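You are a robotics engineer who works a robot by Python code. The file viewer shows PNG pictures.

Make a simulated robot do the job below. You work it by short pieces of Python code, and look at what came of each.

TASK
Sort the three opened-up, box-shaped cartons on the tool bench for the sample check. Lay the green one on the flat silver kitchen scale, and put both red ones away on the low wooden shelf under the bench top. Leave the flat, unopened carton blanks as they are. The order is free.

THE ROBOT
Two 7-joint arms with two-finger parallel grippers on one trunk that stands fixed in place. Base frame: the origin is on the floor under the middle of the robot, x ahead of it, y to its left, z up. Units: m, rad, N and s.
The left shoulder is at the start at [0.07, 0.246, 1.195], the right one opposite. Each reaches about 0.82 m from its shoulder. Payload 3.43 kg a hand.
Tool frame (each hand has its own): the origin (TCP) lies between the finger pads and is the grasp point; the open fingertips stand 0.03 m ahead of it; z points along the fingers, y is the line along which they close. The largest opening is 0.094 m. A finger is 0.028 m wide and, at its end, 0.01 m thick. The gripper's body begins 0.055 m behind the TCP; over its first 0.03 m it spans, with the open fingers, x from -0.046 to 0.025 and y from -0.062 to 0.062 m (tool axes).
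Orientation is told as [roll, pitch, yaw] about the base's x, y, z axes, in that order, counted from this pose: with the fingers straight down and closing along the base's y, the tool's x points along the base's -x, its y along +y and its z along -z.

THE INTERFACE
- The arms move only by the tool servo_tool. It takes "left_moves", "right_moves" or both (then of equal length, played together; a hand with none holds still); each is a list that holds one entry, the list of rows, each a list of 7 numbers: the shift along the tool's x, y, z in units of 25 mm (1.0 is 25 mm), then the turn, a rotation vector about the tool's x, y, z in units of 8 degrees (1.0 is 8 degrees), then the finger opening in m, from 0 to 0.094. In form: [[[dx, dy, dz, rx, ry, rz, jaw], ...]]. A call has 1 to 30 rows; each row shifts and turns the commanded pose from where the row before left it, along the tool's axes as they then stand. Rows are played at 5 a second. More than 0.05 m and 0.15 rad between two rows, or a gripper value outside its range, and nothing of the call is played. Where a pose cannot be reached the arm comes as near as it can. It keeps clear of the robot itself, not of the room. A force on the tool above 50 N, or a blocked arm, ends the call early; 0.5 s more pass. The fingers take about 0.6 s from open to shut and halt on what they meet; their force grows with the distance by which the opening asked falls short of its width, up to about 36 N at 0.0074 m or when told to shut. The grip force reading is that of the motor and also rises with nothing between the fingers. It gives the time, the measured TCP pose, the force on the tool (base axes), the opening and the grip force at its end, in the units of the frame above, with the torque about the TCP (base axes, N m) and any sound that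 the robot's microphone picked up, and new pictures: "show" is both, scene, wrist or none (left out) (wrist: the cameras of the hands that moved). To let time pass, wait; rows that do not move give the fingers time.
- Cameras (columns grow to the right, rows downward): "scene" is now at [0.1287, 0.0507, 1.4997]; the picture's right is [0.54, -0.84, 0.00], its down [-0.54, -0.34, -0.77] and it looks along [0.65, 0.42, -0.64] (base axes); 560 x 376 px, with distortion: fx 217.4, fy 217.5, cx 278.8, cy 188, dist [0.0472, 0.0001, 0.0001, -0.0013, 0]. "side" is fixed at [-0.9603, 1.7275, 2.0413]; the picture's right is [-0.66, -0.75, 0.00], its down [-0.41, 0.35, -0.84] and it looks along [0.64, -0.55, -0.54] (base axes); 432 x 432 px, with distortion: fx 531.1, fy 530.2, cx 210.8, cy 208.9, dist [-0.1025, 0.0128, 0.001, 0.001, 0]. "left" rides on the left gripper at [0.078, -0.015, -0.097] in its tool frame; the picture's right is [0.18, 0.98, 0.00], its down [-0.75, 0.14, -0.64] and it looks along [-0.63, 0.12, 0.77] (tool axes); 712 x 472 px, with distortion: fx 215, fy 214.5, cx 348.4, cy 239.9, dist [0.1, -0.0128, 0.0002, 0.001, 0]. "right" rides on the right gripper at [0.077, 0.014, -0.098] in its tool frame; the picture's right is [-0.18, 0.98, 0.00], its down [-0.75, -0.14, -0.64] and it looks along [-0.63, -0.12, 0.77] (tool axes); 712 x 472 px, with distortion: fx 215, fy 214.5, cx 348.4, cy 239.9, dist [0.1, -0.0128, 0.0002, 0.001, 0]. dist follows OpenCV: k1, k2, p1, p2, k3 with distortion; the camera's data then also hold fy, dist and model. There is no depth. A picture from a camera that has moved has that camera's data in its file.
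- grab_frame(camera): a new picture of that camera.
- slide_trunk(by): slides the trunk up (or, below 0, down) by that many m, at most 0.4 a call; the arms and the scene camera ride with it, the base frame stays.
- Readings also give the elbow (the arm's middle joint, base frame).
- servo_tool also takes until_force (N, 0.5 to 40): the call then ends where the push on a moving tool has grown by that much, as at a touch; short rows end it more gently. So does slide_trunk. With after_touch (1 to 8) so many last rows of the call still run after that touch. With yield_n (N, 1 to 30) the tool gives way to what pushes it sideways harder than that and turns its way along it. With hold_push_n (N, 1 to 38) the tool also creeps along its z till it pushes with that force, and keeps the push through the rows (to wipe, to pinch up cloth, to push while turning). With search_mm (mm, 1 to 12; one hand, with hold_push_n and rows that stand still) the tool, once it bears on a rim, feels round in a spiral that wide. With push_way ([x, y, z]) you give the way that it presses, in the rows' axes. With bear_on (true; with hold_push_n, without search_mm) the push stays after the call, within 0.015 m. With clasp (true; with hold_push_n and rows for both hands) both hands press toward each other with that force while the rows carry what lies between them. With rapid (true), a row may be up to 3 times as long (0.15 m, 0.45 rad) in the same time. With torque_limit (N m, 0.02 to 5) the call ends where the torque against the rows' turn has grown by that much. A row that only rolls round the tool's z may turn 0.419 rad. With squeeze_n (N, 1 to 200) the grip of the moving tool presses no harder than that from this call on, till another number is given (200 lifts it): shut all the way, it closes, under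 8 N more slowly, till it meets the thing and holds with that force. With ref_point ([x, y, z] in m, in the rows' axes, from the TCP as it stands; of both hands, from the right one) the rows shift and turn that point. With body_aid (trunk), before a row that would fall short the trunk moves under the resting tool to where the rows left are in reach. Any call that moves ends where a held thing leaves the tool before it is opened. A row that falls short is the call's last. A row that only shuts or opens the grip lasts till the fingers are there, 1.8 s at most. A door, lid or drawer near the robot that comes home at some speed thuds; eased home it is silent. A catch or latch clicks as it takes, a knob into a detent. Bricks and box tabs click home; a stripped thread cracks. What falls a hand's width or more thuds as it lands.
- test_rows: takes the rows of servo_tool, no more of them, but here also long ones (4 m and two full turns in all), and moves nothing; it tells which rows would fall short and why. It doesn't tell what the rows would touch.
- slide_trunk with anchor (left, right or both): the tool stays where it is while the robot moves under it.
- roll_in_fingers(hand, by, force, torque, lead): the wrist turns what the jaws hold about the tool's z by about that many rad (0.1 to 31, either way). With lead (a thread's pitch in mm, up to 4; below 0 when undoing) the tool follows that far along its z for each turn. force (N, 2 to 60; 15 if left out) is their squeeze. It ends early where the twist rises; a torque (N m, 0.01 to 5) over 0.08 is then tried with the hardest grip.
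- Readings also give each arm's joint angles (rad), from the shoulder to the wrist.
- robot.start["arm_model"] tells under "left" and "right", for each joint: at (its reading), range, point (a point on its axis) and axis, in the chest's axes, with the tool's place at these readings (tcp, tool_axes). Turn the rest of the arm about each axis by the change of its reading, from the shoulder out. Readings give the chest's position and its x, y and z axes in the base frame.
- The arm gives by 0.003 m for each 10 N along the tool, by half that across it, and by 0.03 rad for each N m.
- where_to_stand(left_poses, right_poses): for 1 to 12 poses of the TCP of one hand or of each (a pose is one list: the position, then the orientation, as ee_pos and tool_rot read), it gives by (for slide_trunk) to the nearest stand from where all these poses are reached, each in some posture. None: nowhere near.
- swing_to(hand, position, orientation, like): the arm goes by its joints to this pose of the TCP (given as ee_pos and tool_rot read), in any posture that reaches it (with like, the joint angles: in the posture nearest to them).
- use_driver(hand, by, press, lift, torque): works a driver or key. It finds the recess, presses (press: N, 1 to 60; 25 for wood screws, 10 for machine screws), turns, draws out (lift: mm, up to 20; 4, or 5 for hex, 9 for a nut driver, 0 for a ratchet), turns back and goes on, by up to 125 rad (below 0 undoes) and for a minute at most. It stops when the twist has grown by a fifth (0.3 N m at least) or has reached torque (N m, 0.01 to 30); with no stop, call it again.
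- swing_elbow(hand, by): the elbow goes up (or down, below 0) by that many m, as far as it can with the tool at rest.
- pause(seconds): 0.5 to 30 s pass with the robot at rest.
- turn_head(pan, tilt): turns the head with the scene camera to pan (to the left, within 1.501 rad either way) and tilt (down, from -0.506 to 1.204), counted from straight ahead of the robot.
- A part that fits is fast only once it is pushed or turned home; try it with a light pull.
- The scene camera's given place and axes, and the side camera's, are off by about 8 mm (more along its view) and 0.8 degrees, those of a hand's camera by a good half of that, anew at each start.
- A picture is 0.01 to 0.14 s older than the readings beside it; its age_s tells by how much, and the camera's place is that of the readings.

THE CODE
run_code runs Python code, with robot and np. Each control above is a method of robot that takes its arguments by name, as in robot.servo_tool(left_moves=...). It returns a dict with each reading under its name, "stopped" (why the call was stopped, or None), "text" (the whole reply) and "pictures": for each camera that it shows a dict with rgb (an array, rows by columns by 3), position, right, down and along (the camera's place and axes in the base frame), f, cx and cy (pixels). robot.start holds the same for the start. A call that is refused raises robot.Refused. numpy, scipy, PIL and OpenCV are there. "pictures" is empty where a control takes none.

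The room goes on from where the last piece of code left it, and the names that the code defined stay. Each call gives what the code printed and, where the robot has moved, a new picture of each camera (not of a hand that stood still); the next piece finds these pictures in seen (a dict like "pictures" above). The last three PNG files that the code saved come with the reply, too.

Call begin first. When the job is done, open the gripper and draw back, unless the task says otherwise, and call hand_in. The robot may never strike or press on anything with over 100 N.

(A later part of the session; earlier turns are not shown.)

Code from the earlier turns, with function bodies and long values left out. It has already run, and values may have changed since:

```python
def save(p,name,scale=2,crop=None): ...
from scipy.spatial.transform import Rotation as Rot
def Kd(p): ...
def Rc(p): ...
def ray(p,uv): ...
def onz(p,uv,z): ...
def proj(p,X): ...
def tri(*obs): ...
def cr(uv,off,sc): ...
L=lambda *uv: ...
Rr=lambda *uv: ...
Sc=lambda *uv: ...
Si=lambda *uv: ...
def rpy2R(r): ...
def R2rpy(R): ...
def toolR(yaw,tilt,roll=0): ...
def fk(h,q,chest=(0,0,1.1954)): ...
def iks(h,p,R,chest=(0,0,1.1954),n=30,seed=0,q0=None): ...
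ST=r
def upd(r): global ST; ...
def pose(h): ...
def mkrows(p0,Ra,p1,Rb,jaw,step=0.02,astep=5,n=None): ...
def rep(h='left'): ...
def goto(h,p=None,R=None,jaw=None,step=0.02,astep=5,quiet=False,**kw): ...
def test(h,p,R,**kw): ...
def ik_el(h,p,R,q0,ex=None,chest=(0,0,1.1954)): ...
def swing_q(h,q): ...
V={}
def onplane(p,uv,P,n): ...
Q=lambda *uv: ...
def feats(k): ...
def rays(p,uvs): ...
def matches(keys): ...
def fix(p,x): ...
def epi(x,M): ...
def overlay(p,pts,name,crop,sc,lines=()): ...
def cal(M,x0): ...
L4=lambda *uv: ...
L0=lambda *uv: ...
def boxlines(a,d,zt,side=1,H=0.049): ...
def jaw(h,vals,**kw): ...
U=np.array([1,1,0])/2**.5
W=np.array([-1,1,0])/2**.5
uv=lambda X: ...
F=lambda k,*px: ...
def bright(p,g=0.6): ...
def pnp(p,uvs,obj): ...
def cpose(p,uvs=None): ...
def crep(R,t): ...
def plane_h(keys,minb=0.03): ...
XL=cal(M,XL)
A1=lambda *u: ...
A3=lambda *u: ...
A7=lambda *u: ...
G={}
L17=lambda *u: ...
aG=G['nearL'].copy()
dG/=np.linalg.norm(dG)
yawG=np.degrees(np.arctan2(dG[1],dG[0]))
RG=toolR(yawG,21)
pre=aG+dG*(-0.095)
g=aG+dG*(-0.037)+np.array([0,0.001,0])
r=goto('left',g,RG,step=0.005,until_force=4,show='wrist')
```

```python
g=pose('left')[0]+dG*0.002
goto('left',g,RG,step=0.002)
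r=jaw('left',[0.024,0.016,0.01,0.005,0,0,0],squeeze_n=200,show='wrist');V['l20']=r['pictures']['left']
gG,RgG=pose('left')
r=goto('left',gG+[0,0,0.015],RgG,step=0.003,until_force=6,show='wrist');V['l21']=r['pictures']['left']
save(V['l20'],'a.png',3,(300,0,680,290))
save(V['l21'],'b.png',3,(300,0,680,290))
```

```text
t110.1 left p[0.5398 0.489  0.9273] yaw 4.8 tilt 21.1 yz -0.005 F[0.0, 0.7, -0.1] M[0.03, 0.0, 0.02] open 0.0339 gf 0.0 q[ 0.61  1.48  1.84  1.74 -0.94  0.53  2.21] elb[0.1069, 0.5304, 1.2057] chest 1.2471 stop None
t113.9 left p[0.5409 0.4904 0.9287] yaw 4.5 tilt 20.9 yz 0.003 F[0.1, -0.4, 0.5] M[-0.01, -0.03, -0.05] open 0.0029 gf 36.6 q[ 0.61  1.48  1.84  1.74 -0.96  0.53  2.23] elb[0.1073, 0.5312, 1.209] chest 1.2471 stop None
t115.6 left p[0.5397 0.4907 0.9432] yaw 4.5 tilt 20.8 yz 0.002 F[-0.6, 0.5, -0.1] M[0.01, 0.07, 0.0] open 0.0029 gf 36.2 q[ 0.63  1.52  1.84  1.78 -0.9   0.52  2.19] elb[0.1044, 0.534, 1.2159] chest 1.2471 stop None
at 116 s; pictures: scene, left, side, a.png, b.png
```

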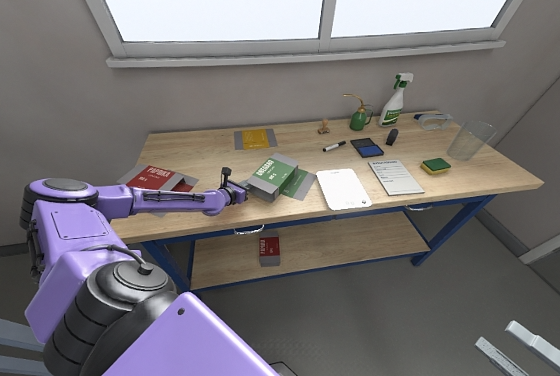

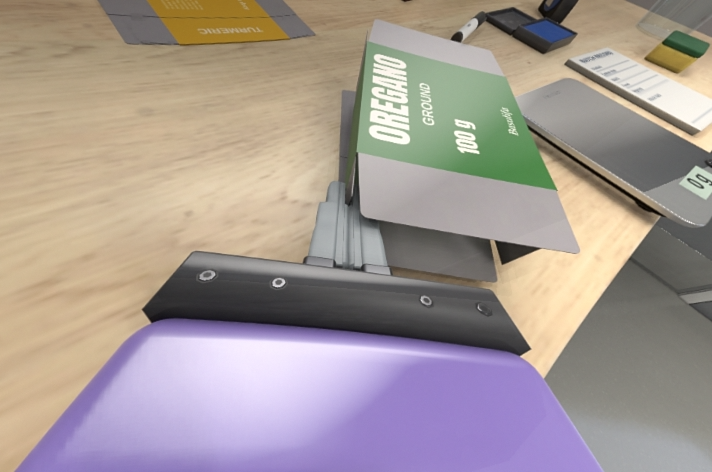

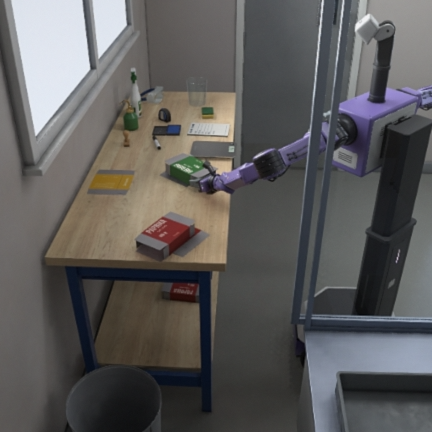

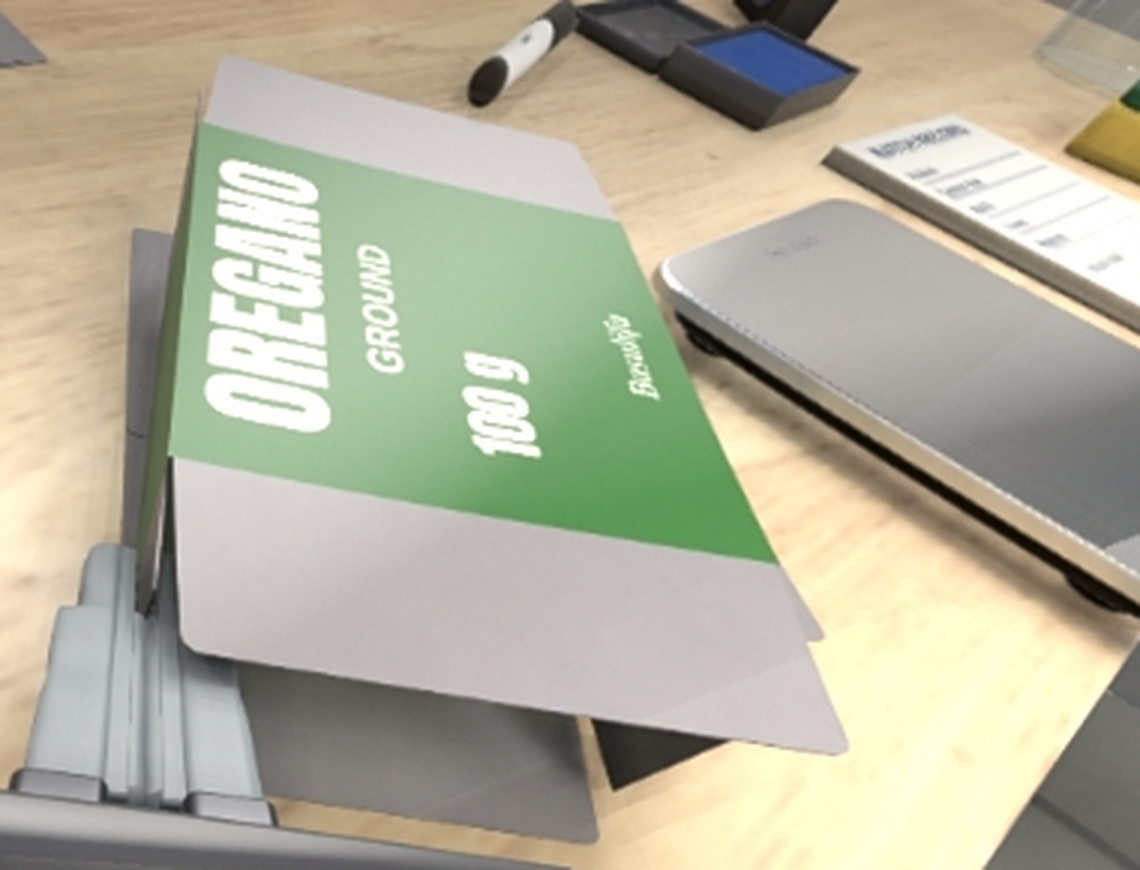

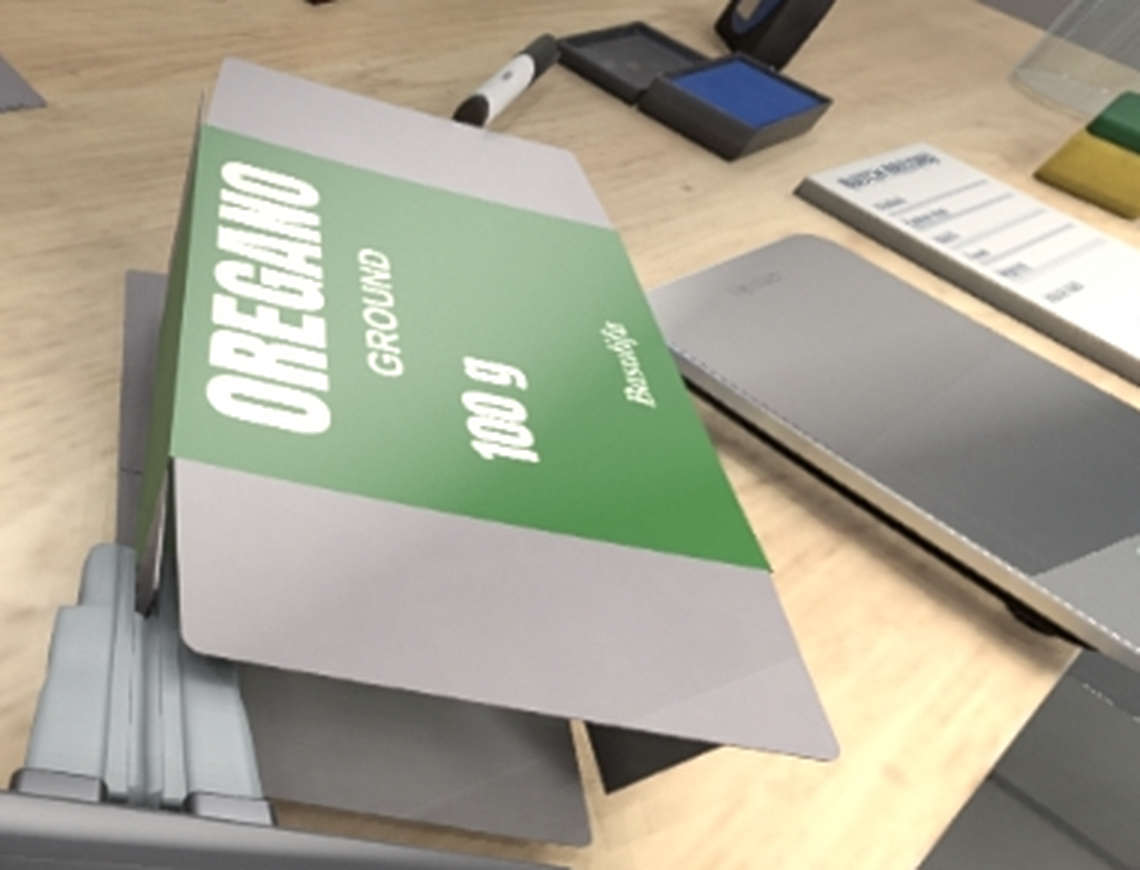

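```python
for k,u_ in [('l20',(133,229)),('l21',(127,271))]: print(onz(fix(V[k],XL),cr(u_,(300,0),3),0.901))
r=goto('left',gG+[0,0,0.055],RgG,step=0.006,show='wrist');V['l22']=r['pictures']['left']
RP=toolR(43.5,21)
pP=0.597*U-0.341*W
test('left',pP+[0,0,0.985],RP)
```

```text
[0.7654 0.522  0.901 ]
[0.7614 0.5224 0.901 ]
t117.4 left p[0.541  0.4897 0.9839] yaw 4.5 tilt 20.8 yz 0.002 F[-0.3, 0.6, -0.6] M[-0.01, 0.01, 0.04] open 0.0029 gf 35.8 q[ 0.69  1.6   1.86  1.87 -0.71  0.48  2.06] elb[0.0903, 0.5398, 1.2372] chest 1.2471 stop None
every row is in reach
at 117 s; pictures: scene, left, side
```

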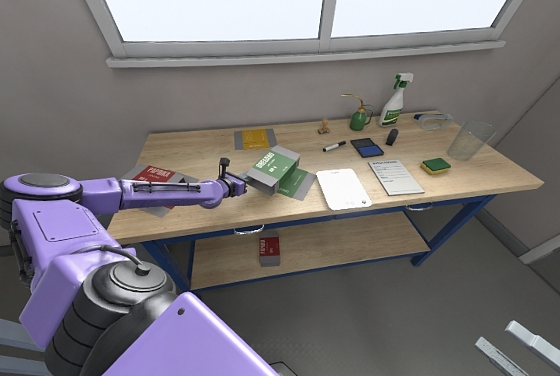

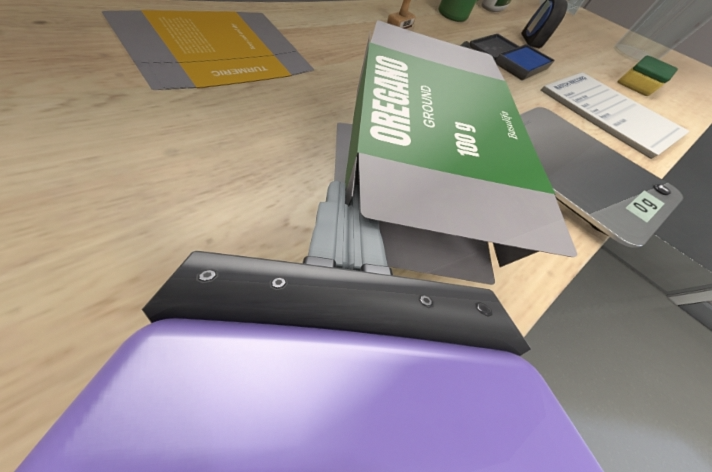

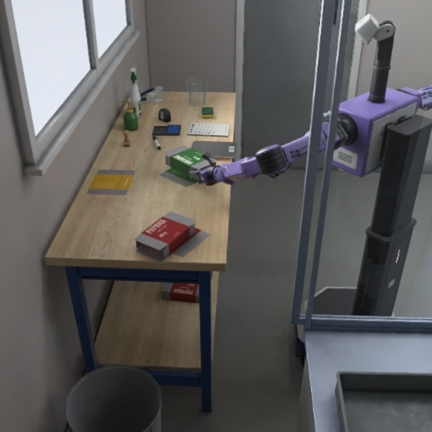

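```python
goto('left',(0.61,0.335,0.99),toolR(24,21),step=0.01,astep=2)
if ST['left_opening']>0.0015:
    r=goto('left',pP+[0,0,0.985],RP,step=0.01,astep=2,show='wrist');V['l23']=r['pictures']['left']
```

```text
t121.3 left p[0.6096 0.3341 0.9911] yaw 23.9 tilt 21.4 yz -0.005 F[-0.3, 0.4, -0.6] M[0.04, 0.04, -0.02] open 0.0029 gf 36.2 q[ 0.77  1.01  1.97  1.85 -0.53  1.39  1.22] elb[0.1988, 0.4804, 1.1336] chest 1.2512 stop None
t125.0 left p[0.6645 0.1821 0.9847] yaw 43.4 tilt 21.0 yz 0.008 F[-0.5, 0.6, -0.2] M[0.03, 0.08, 0.0] open 0.0029 gf 36.0 q[ 0.98  0.3   1.85  1.26 -0.83  1.99  1.04] elb[0.3117, 0.3047, 1.1001] chest 1.2495 stop None
at 125 s; pictures: scene, left, side
```

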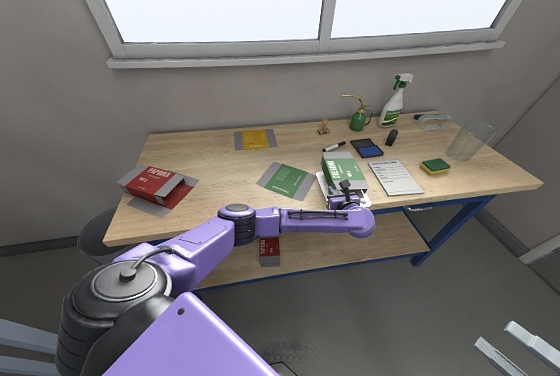

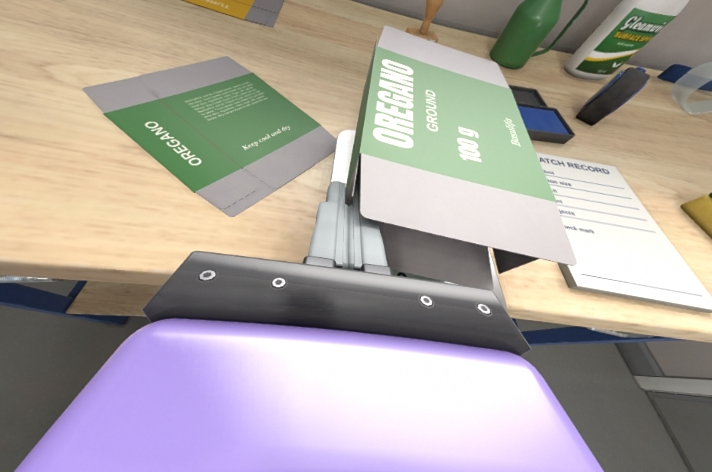

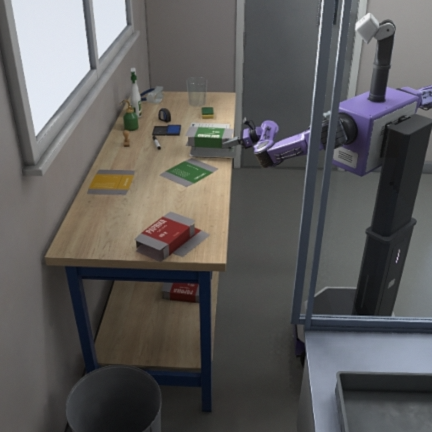

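```python
save(V['l23'],'a.png',4,(310,10,610,300))
```

```text
at 125 s; pictures: a.png
```

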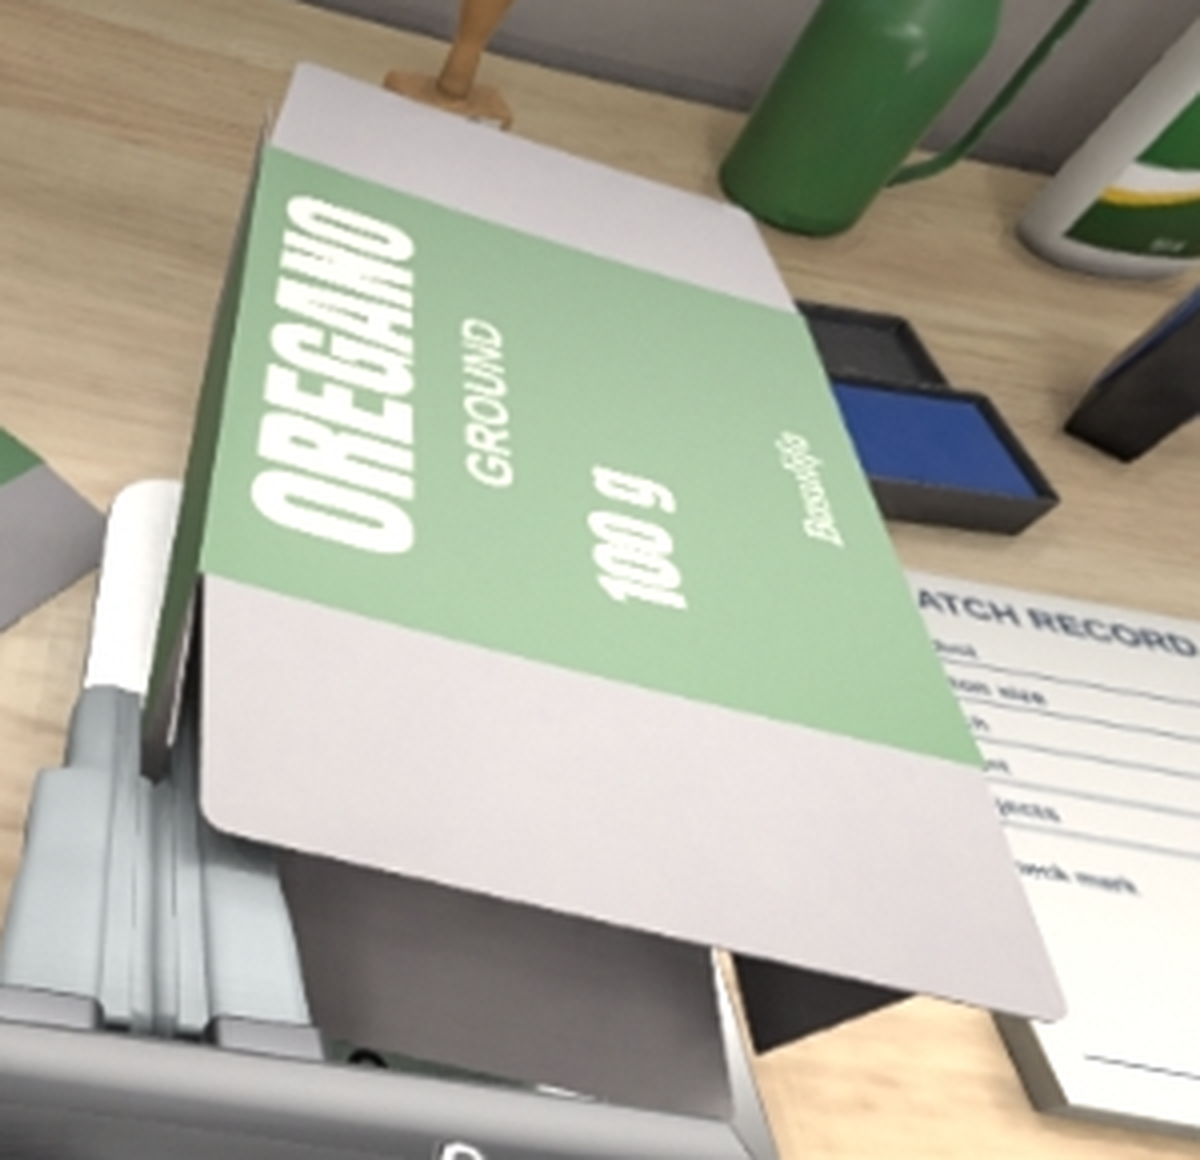

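```python
objG=[(0,0,0),(.13,0,0),(.13,-.123,0),(0,-.123,0),(-.031,-.123,-.047)]
R1,t1=pnp(fix(V['l19'],XL),[cr(u,(260,0),3) for u in [(293,450),(320,125),(739,221),(900,553),(738,782)]],objG)
R2,t2=pnp(fix(V['l23'],XL),[cr(u,(310,10),4) for u in [(201,572),(266,145),(806,318),(986,770),(759,1055)]],objG)
for R,t in ((R1,t1),(R2,t2)):
    print(t,'yaw',np.degrees(np.arctan2(R[1,0],R[0,0])).round(1),'pitch',np.degrees(np.arcsin(-R[2,0])).round(1),'roll',np.degrees(np.arcsin(-R[2,1])).round(1))
    for x in [(.174,0,-.05),(.174,-.123,-.05),(-.044,0,-.05),(-.044,-.123,-.05),(.065,-.0615,-.05)]: print('   ',uv(R@np.array(x)+t))
```

```text
err 1.2104361924415912
err 1.087339968870424
[0.5795 0.4916 0.9519] yaw 4.3 pitch 0.3 roll -0.0
    [ 0.889 -0.175  0.901]
    [ 0.809 -0.269  0.901]
    [ 0.724 -0.033  0.902]
    [ 0.644 -0.127  0.902]
    [ 0.766 -0.151  0.902]
[0.6921 0.2057 1.006 ] yaw 39.8 pitch 0.4 roll -2.1
    [ 0.808 -0.358  0.955]
    [ 0.797 -0.48   0.95 ]
    [ 0.591 -0.338  0.956]
    [ 0.58  -0.461  0.952]
    [ 0.694 -0.409  0.953]
at 125 s; pictures: none, as the robot has not moved
```

```python
pT,RT=pose('left')
Rc_t=Rot.from_euler('z',43.5,degrees=True).as_matrix()
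cen=np.array((.065,-.0615,-.05))
dR=Rc_t@R2.T
c_now=R2@cen+t2;c_t=0.705*U-0.402*W+[0,0,0.918]
p_t=c_t+dR@(pT-c_now);R_t=dR@RT;print(p_t,uv(p_t))
goto('left',p_t+[0,0,0.012],R_t,step=0.005,astep=1)
r=goto('left',p_t+[0,0,-0.003],R_t,step=0.0015,until_force=2.5,show='wrist');V['l24']=r['pictures']['left']
save(V['l24'],'a.png',3,(300,0,680,320))
```

```text
[0.6679 0.1883 0.9465] [ 0.605 -0.339  0.946]
t126.9 left p[0.6687 0.1873 0.9575] yaw 46.6 tilt 20.6 yz 0.040 F[-0.6, 1.2, -0.8] M[-0.01, 0.01, -0.01] open 0.0029 gf 35.5 q[ 0.96  0.24  1.84  1.13 -0.84  1.96  1.15] elb[0.309, 0.2859, 1.0916] chest 1.2498 stop None
t129.6 left p[0.6679 0.1887 0.9455] yaw 46.6 tilt 20.6 yz 0.040 F[-0.6, 0.5, 0.5] M[-0.04, -0.01, -0.01] open 0.0029 gf 36.2 q[ 0.95  0.23  1.84  1.1  -0.84  1.93  1.19] elb[0.3103, 0.2849, 1.09] chest 1.2497 stop stopped in row 10 (left hand): the force on the tool changed by as much as was asked; the commanded pose now lies on the row's line, as far along as the tool got
at 130 s; pictures: scene, left, side, a.png
```

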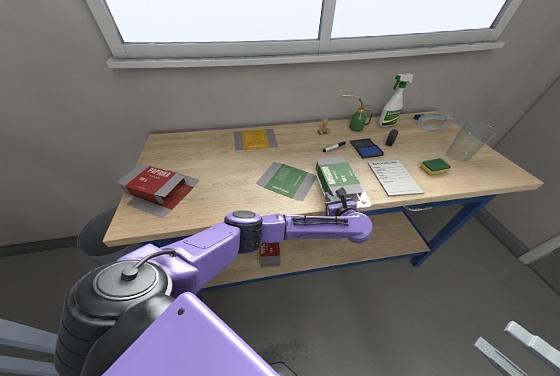

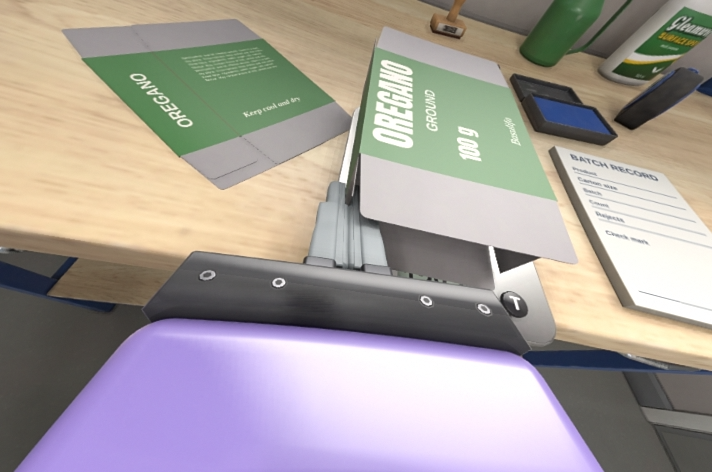

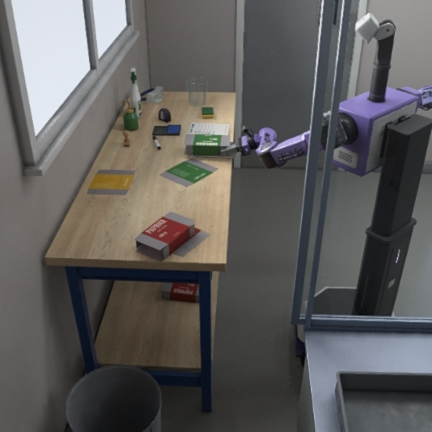

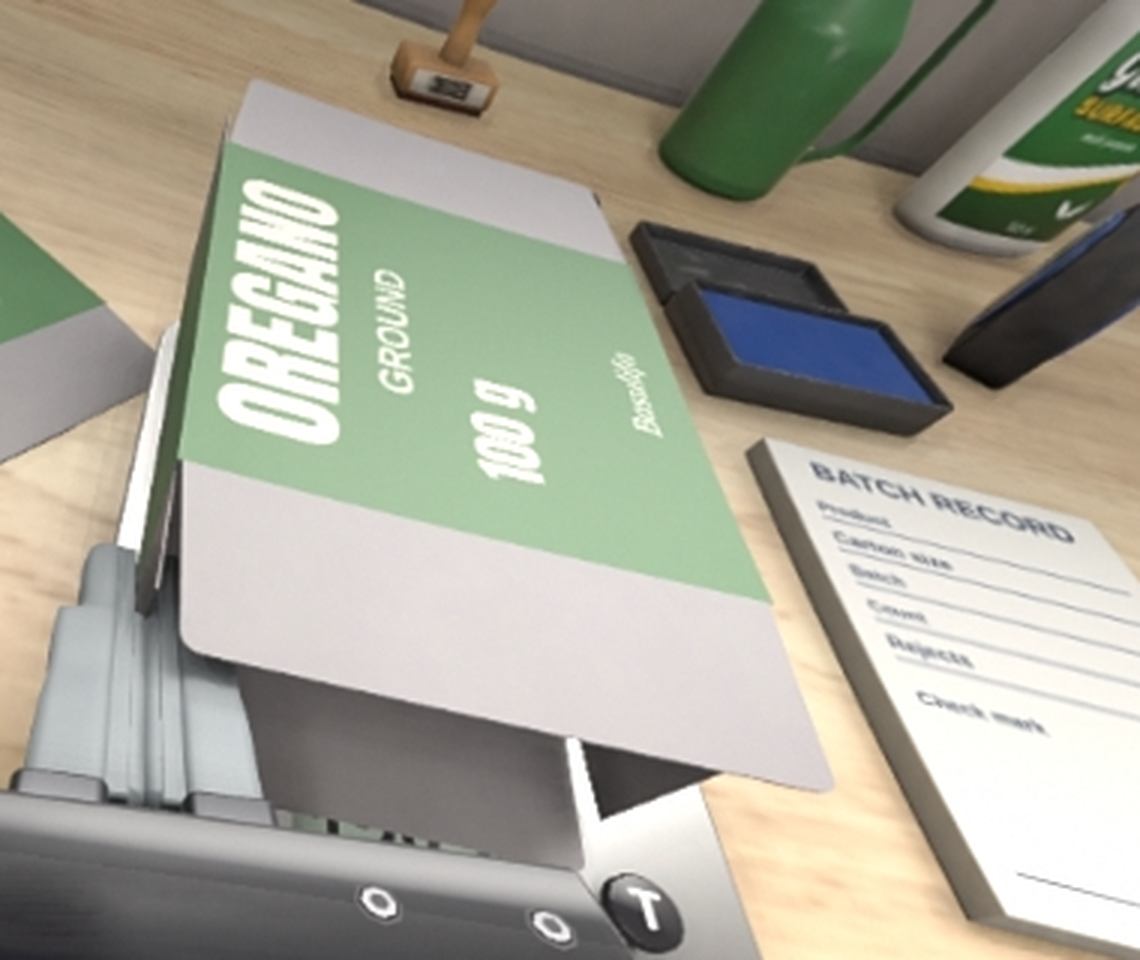

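```python
jaw('left',[0.006,0.01,0.014,0.02,0.026,0.026])
p,R=pose('left');dz=Rc_t[:,0]
goto('left',p-0.06*dz+[0,0,0.011],R,step=0.006)
goto('left',p-0.09*dz+[0,0,0.08],toolR(35,25),jaw=0.034,step=0.015)
V['l25']=robot.grab_frame(camera='left')['pictures']['left']
save(V['l25'],'a.png',3,(260,30,600,290))
```

```text
t131.2 left p[0.6676 0.1892 0.945 ] yaw 46.7 tilt 20.7 yz 0.042 F[0.3, 0.6, -0.6] M[0.0, 0.0, -0.05] open 0.0255 gf 0.0 q[ 0.95  0.24  1.84  1.1  -0.84  1.93  1.19] elb[0.3103, 0.2849, 1.09] chest 1.2498 stop None
t133.9 left p[0.6231 0.149  0.9557] yaw 46.8 tilt 20.7 yz 0.042 F[0.0, 0.0, 0.2] M[-0.01, -0.04, 0.01] open 0.0255 gf 0.0 q[ 0.97  0.24  1.73  1.28 -0.93  2.2   1.09] elb[0.3114, 0.2862, 1.091] chest 1.2498 stop None
t135.5 left p[0.6025 0.1265 1.0251] yaw 34.5 tilt 25.1 yz 0.004 F[-0.2, 0.6, -0.1] M[0.03, 0.01, 0.0] open 0.0336 gf 0.1 q[ 1.05  0.4   1.77  1.64 -0.83  2.23  0.86] elb[0.3142, 0.3281, 1.116] chest 1.2492 stop None
at 136 s; pictures: scene, left, side, a.png
```

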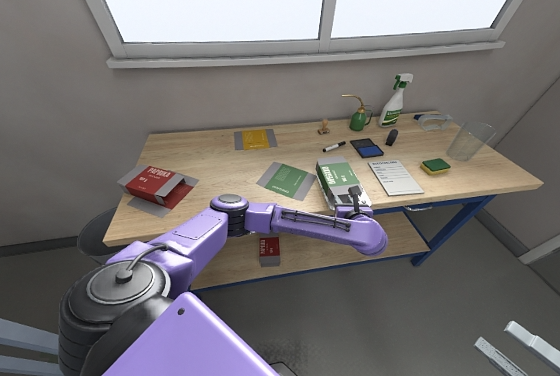

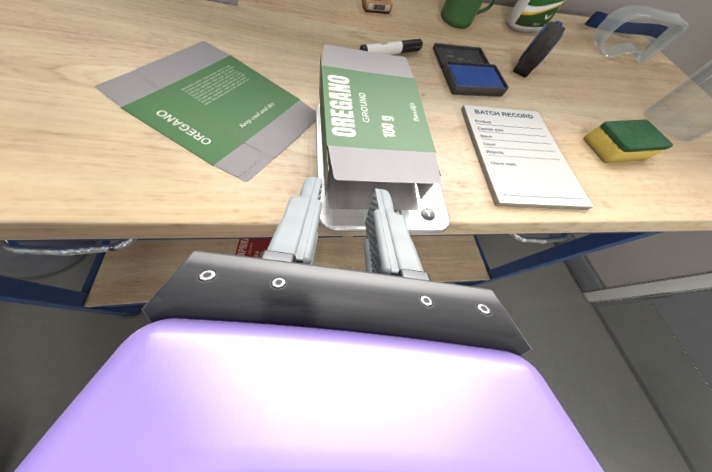

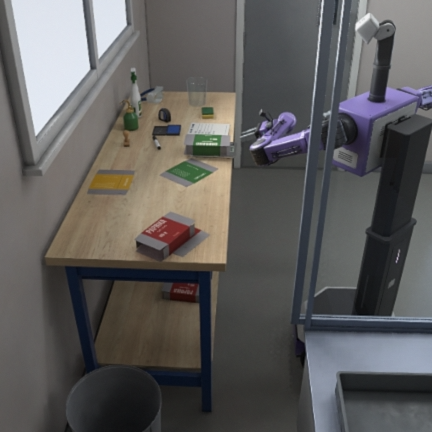

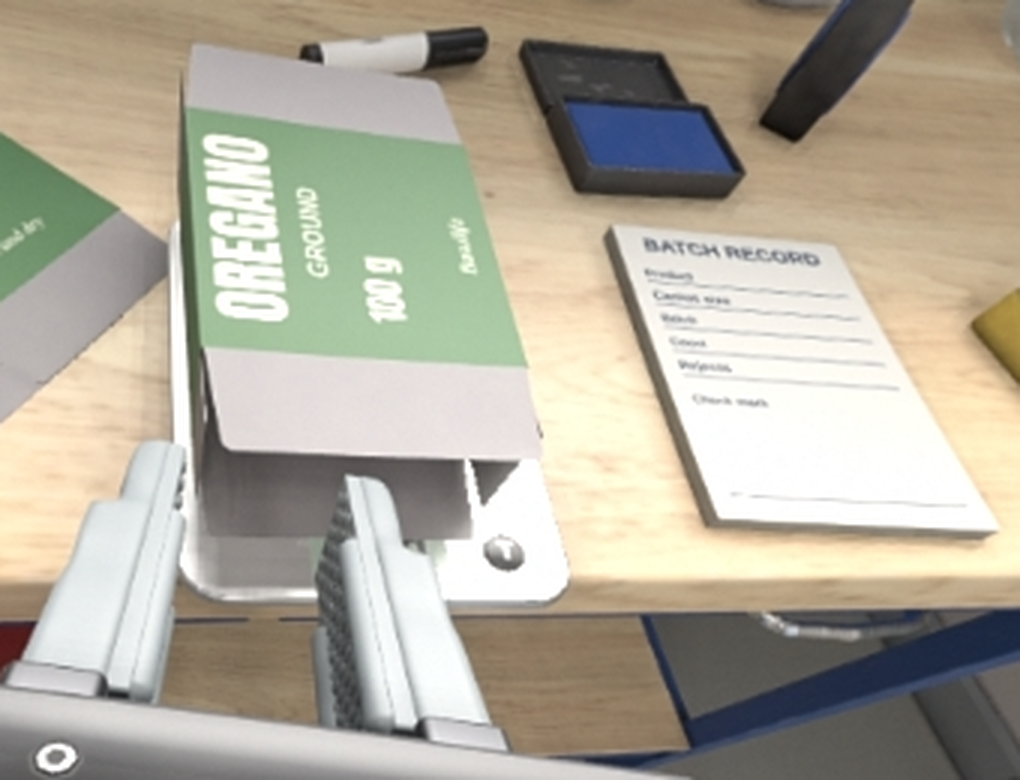

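```python
goto('left',(0.54,0.36,1.06),toolR(45,25),step=0.025)
test('left',(0.45,0.62,1.05),toolR(90,30))
r=goto('left',(0.45,0.62,1.05),toolR(90,30),step=0.025,show='wrist');V['l26']=r['pictures']['left']
test('left',(0.44,0.64,0.98),toolR(106,22))
r=goto('left',(0.44,0.64,0.98),toolR(106,22),step=0.015,show='wrist');V['l27']=r['pictures']['left']
save(V['l26'],'a.png',3,(0,0,400,300))
save(V['l27'],'b.png',3,(50,0,450,300))
```

```text
t138.1 left p[0.5387 0.3603 1.0626] yaw 44.6 tilt 25.3 yz 0.002 F[0.2, -0.2, 0.1] M[0.02, 0.02, -0.01] open 0.0336 gf 0.1 q[ 0.9   1.11  1.97  2.1  -0.61  2.09  0.96] elb[0.1997, 0.4923, 1.1679] chest 1.252 stop None
every row is in reach
t140.9 left p[0.4497 0.6209 1.0504] yaw 90.4 tilt 29.7 yz 0.001 F[0.3, -0.4, -0.4] M[0.03, 0.01, 0.0] open 0.0336 gf 0.0 q[ 0.92  1.43  1.99  1.76 -0.3   2.17  1.16] elb[0.1301, 0.5292, 1.2195] chest 1.2484 stop None
every row is in reach
t142.4 left p[0.4396 0.6395 0.9801] yaw 105.7 tilt 21.8 yz 0.003 F[0.1, 0.3, 0.3] M[0.0, 0.0, -0.02] open 0.0336 gf 0.1 q[ 0.85  1.2   1.94  1.42 -0.54  2.36  1.22] elb[0.1747, 0.5041, 1.1719] chest 1.2493 stop None
at 142 s; pictures: scene, left, side, a.png, b.png
```

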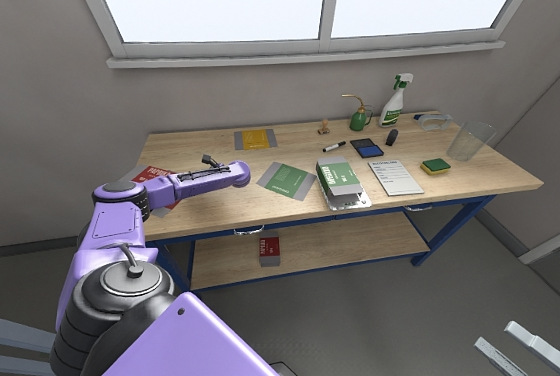

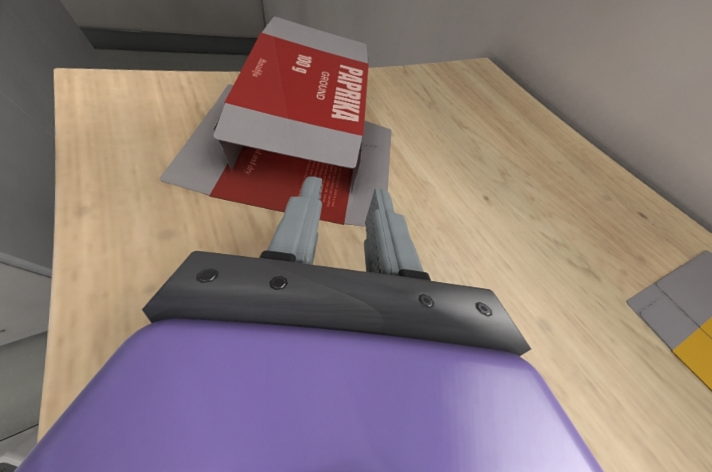

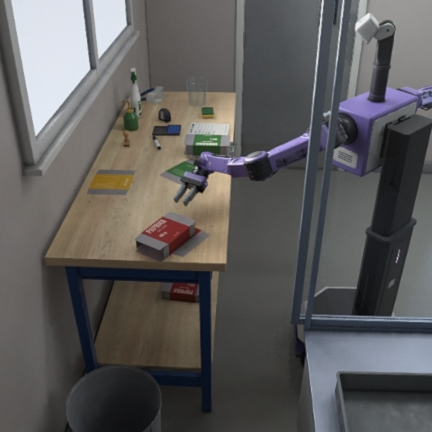

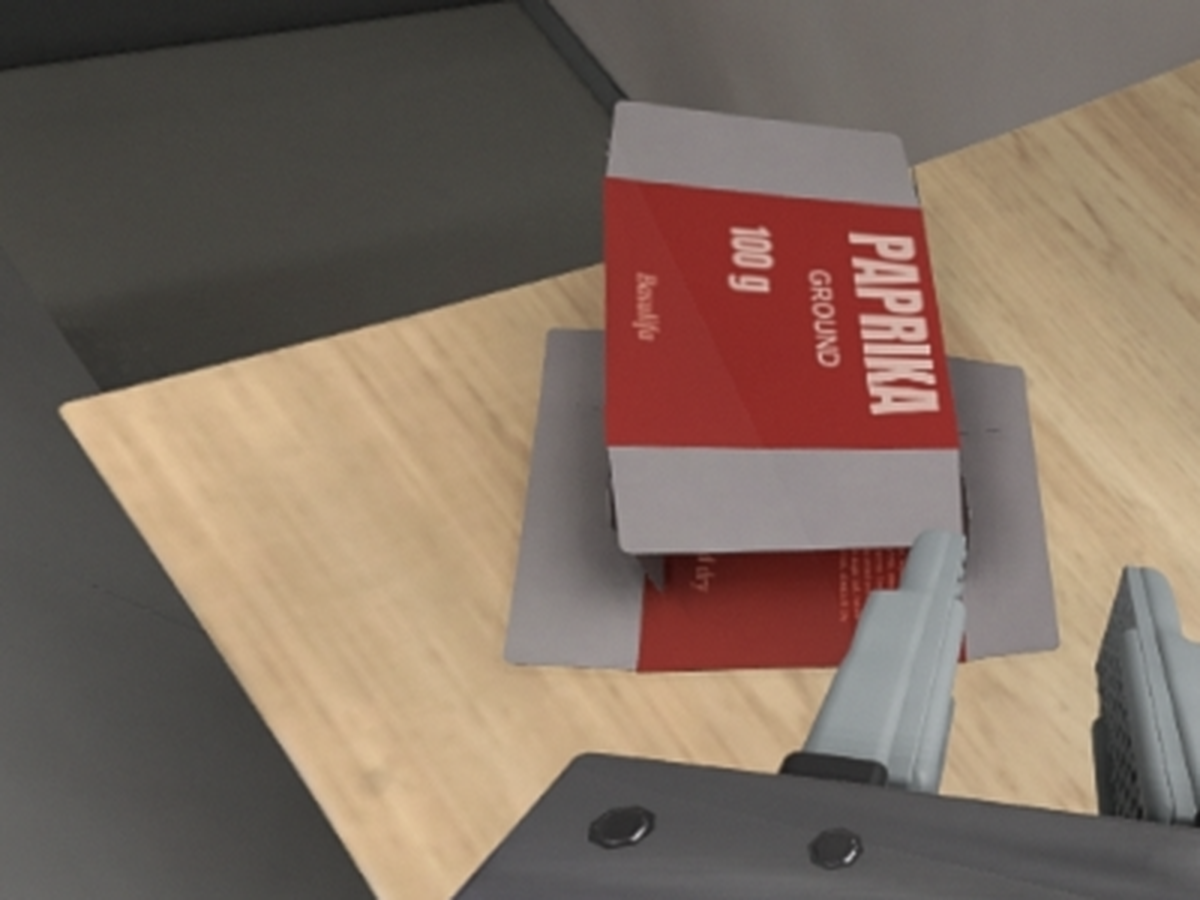

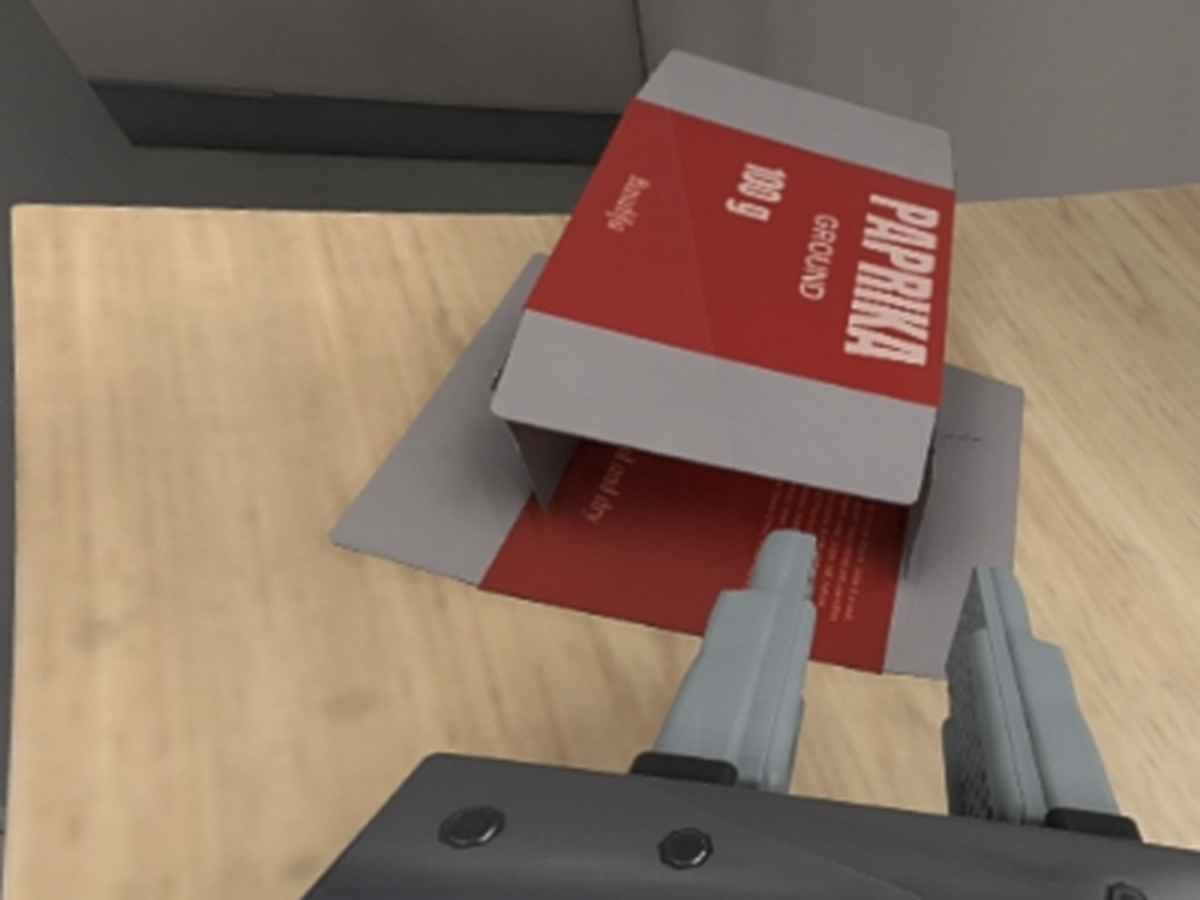

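```python
B6=lambda *u:(fix(V['l26'],XL),cr(u,(0,0),3))
B7=lambda *u:(fix(V['l27'],XL),cr(u,(50,0),3))
L0=lambda *u:(fix(V['l0'],XL),cr(u,(250,50),3))
Bc={}
for nm,o in [('nearR',(B6(959,450),B7(937,408),L0(751,522))),('farR',(B6(921,209),B7(954,190),L0(1043,505))),('farL',(B6(606,178),B7(637,98),L0(1273,225))),('nearL',(B6(608,446),B7(524,309),L0(866,275))),
   ('blank nL',(B6(503,663),B7(329,542),L0(703,120))),('blank fL',(B6(547,329),B7(536,253),L0(1162,73))),('blank fR',(B6(1024,367),B7(1025,389)))]:
    Bc[nm],e=tri(*o);print(nm,Bc[nm],np.round(e,4),tri(*o[:2])[0])
R,t=pnp(fix(V['l27'],XL),[cr(u,(50,0),3) for u in [(937,408),(954,190),(637,98),(524,309),(543,512)]],[(0,0,0),(.13,0,0),(.13,.123,0),(0,.123,0),(-.031,.123,-.047)]);crep(R,t)
```

```text
nearR [0.4155 0.7577 0.952 ] [0.0012 0.001  0.0017] [0.4153 0.7608 0.9504]
farR [0.3819 0.8799 0.953 ] [0.0011 0.0005 0.0006] [0.3806 0.8865 0.9497]
farL [0.2638 0.8494 0.9515] [0.0015 0.0014 0.0018] [0.2609 0.8547 0.9493]
nearL [0.2981 0.7246 0.9522] [0.002  0.0013 0.0029] [0.2948 0.7294 0.9492]
blank nL [0.2617 0.6571 0.9012] [0.002  0.0014 0.0027] [0.2547 0.6616 0.8934]
blank fL [0.2267 0.8167 0.9013] [0.0019 0.0012 0.0022] [0.2199 0.8253 0.895 ]
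blank fR [0.4366 0.8713 0.8966] [0.0005 0.0005] [0.4366 0.8713 0.8966]
err 0.3584314811672584
[0.4161 0.7595 0.9515] yaw 105.3 pitch 0.4 roll 0.0
far bottom R [0.917 0.394 0.9  ]
far bottom L [0.813 0.453 0.9  ]
near bottom R [0.809 0.204 0.902]
near bottom L [0.705 0.264 0.902]
TCP in carton [-0.1222  0.009   0.0279] tip [-0.0942  0.0092  0.0169]
at 142 s; pictures: none, as the robot has not moved
```

```python
aB=np.array([0.416,0.7595,0.9515]);yawB=105.3;dB=np.array([np.cos(np.radians(yawB)),np.sin(np.radians(yawB)),0])
RB=toolR(yawB,20.3)
pre=aB+dB*(-0.092);pre[2]=0.942
r=goto('left',pre,RB,step=0.008,until_force=5,show='wrist');V['l28']=r['pictures']['left']
overlay(fix(V['l28'],XL),[],'a.png',(110,0,430,270),4,boxlines(aB,dB,0.9515))
```

```text
t144.8 left p[0.4392 0.67   0.9414] yaw 105.4 tilt 20.2 yz 0.000 F[0.5, 0.0, 0.0] M[0.01, 0.02, 0.0] open 0.0336 gf 0.0 q[ 0.78  1.12  1.96  1.23 -0.47  2.14  1.35] elb[0.1851, 0.4946, 1.15] chest 1.2493 stop None
at 145 s; pictures: scene, left, side, a.png
```

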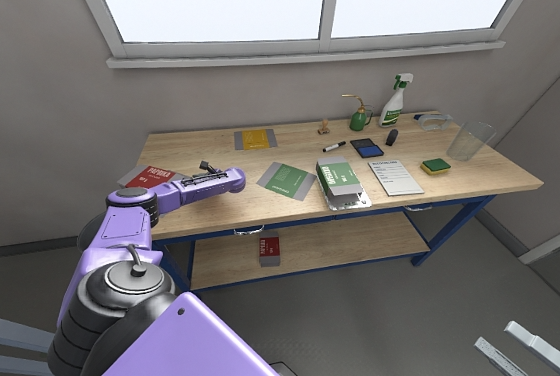

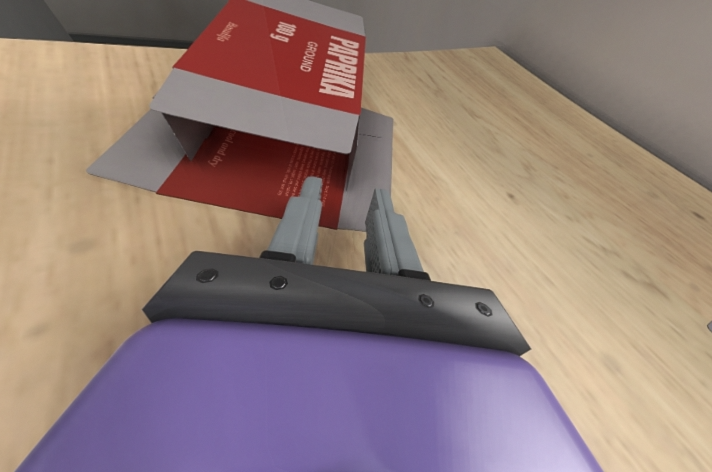

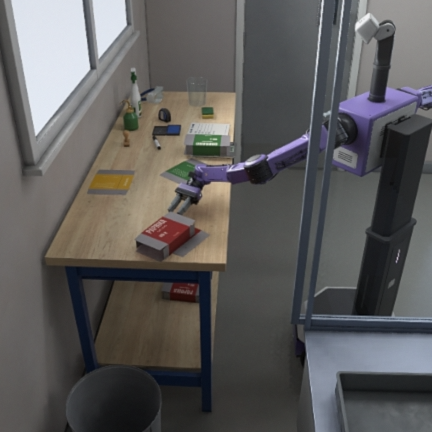

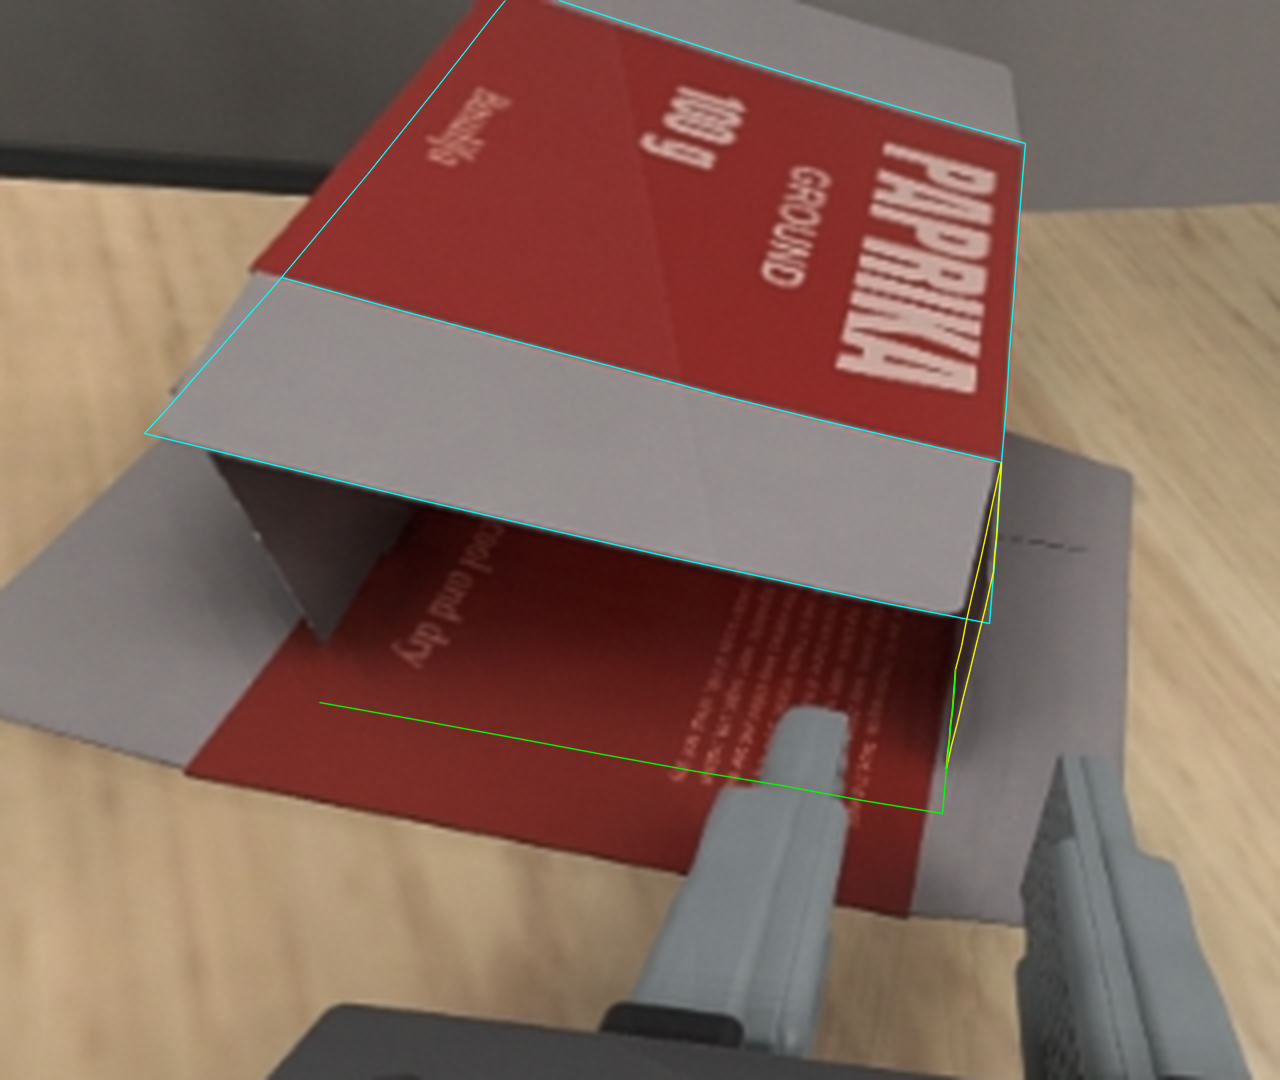

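```python
g=aB+dB*(-0.029);g[2]=0.9293
r=goto('left',g,RB,step=0.005,until_force=4,show='wrist');V['l29']=r['pictures']['left']
overlay(fix(V['l29'],XL),[],'a.png',(30,0,430,290),3,boxlines(aB,dB,0.9515))
print((pose('left')[0]-aB)@dB)
```

```text
t147.8 left p[0.424  0.7316 0.9291] yaw 105.4 tilt 20.2 yz 0.000 F[0.1, -0.1, 0.5] M[-0.03, 0.02, -0.02] open 0.0336 gf 0.0 q[ 0.7   1.12  2.06  1.05 -0.38  1.88  1.44] elb[0.1806, 0.4958, 1.1417] chest 1.2496 stop None
-0.02902213637469548
at 148 s; pictures: scene, left, side, a.png
```

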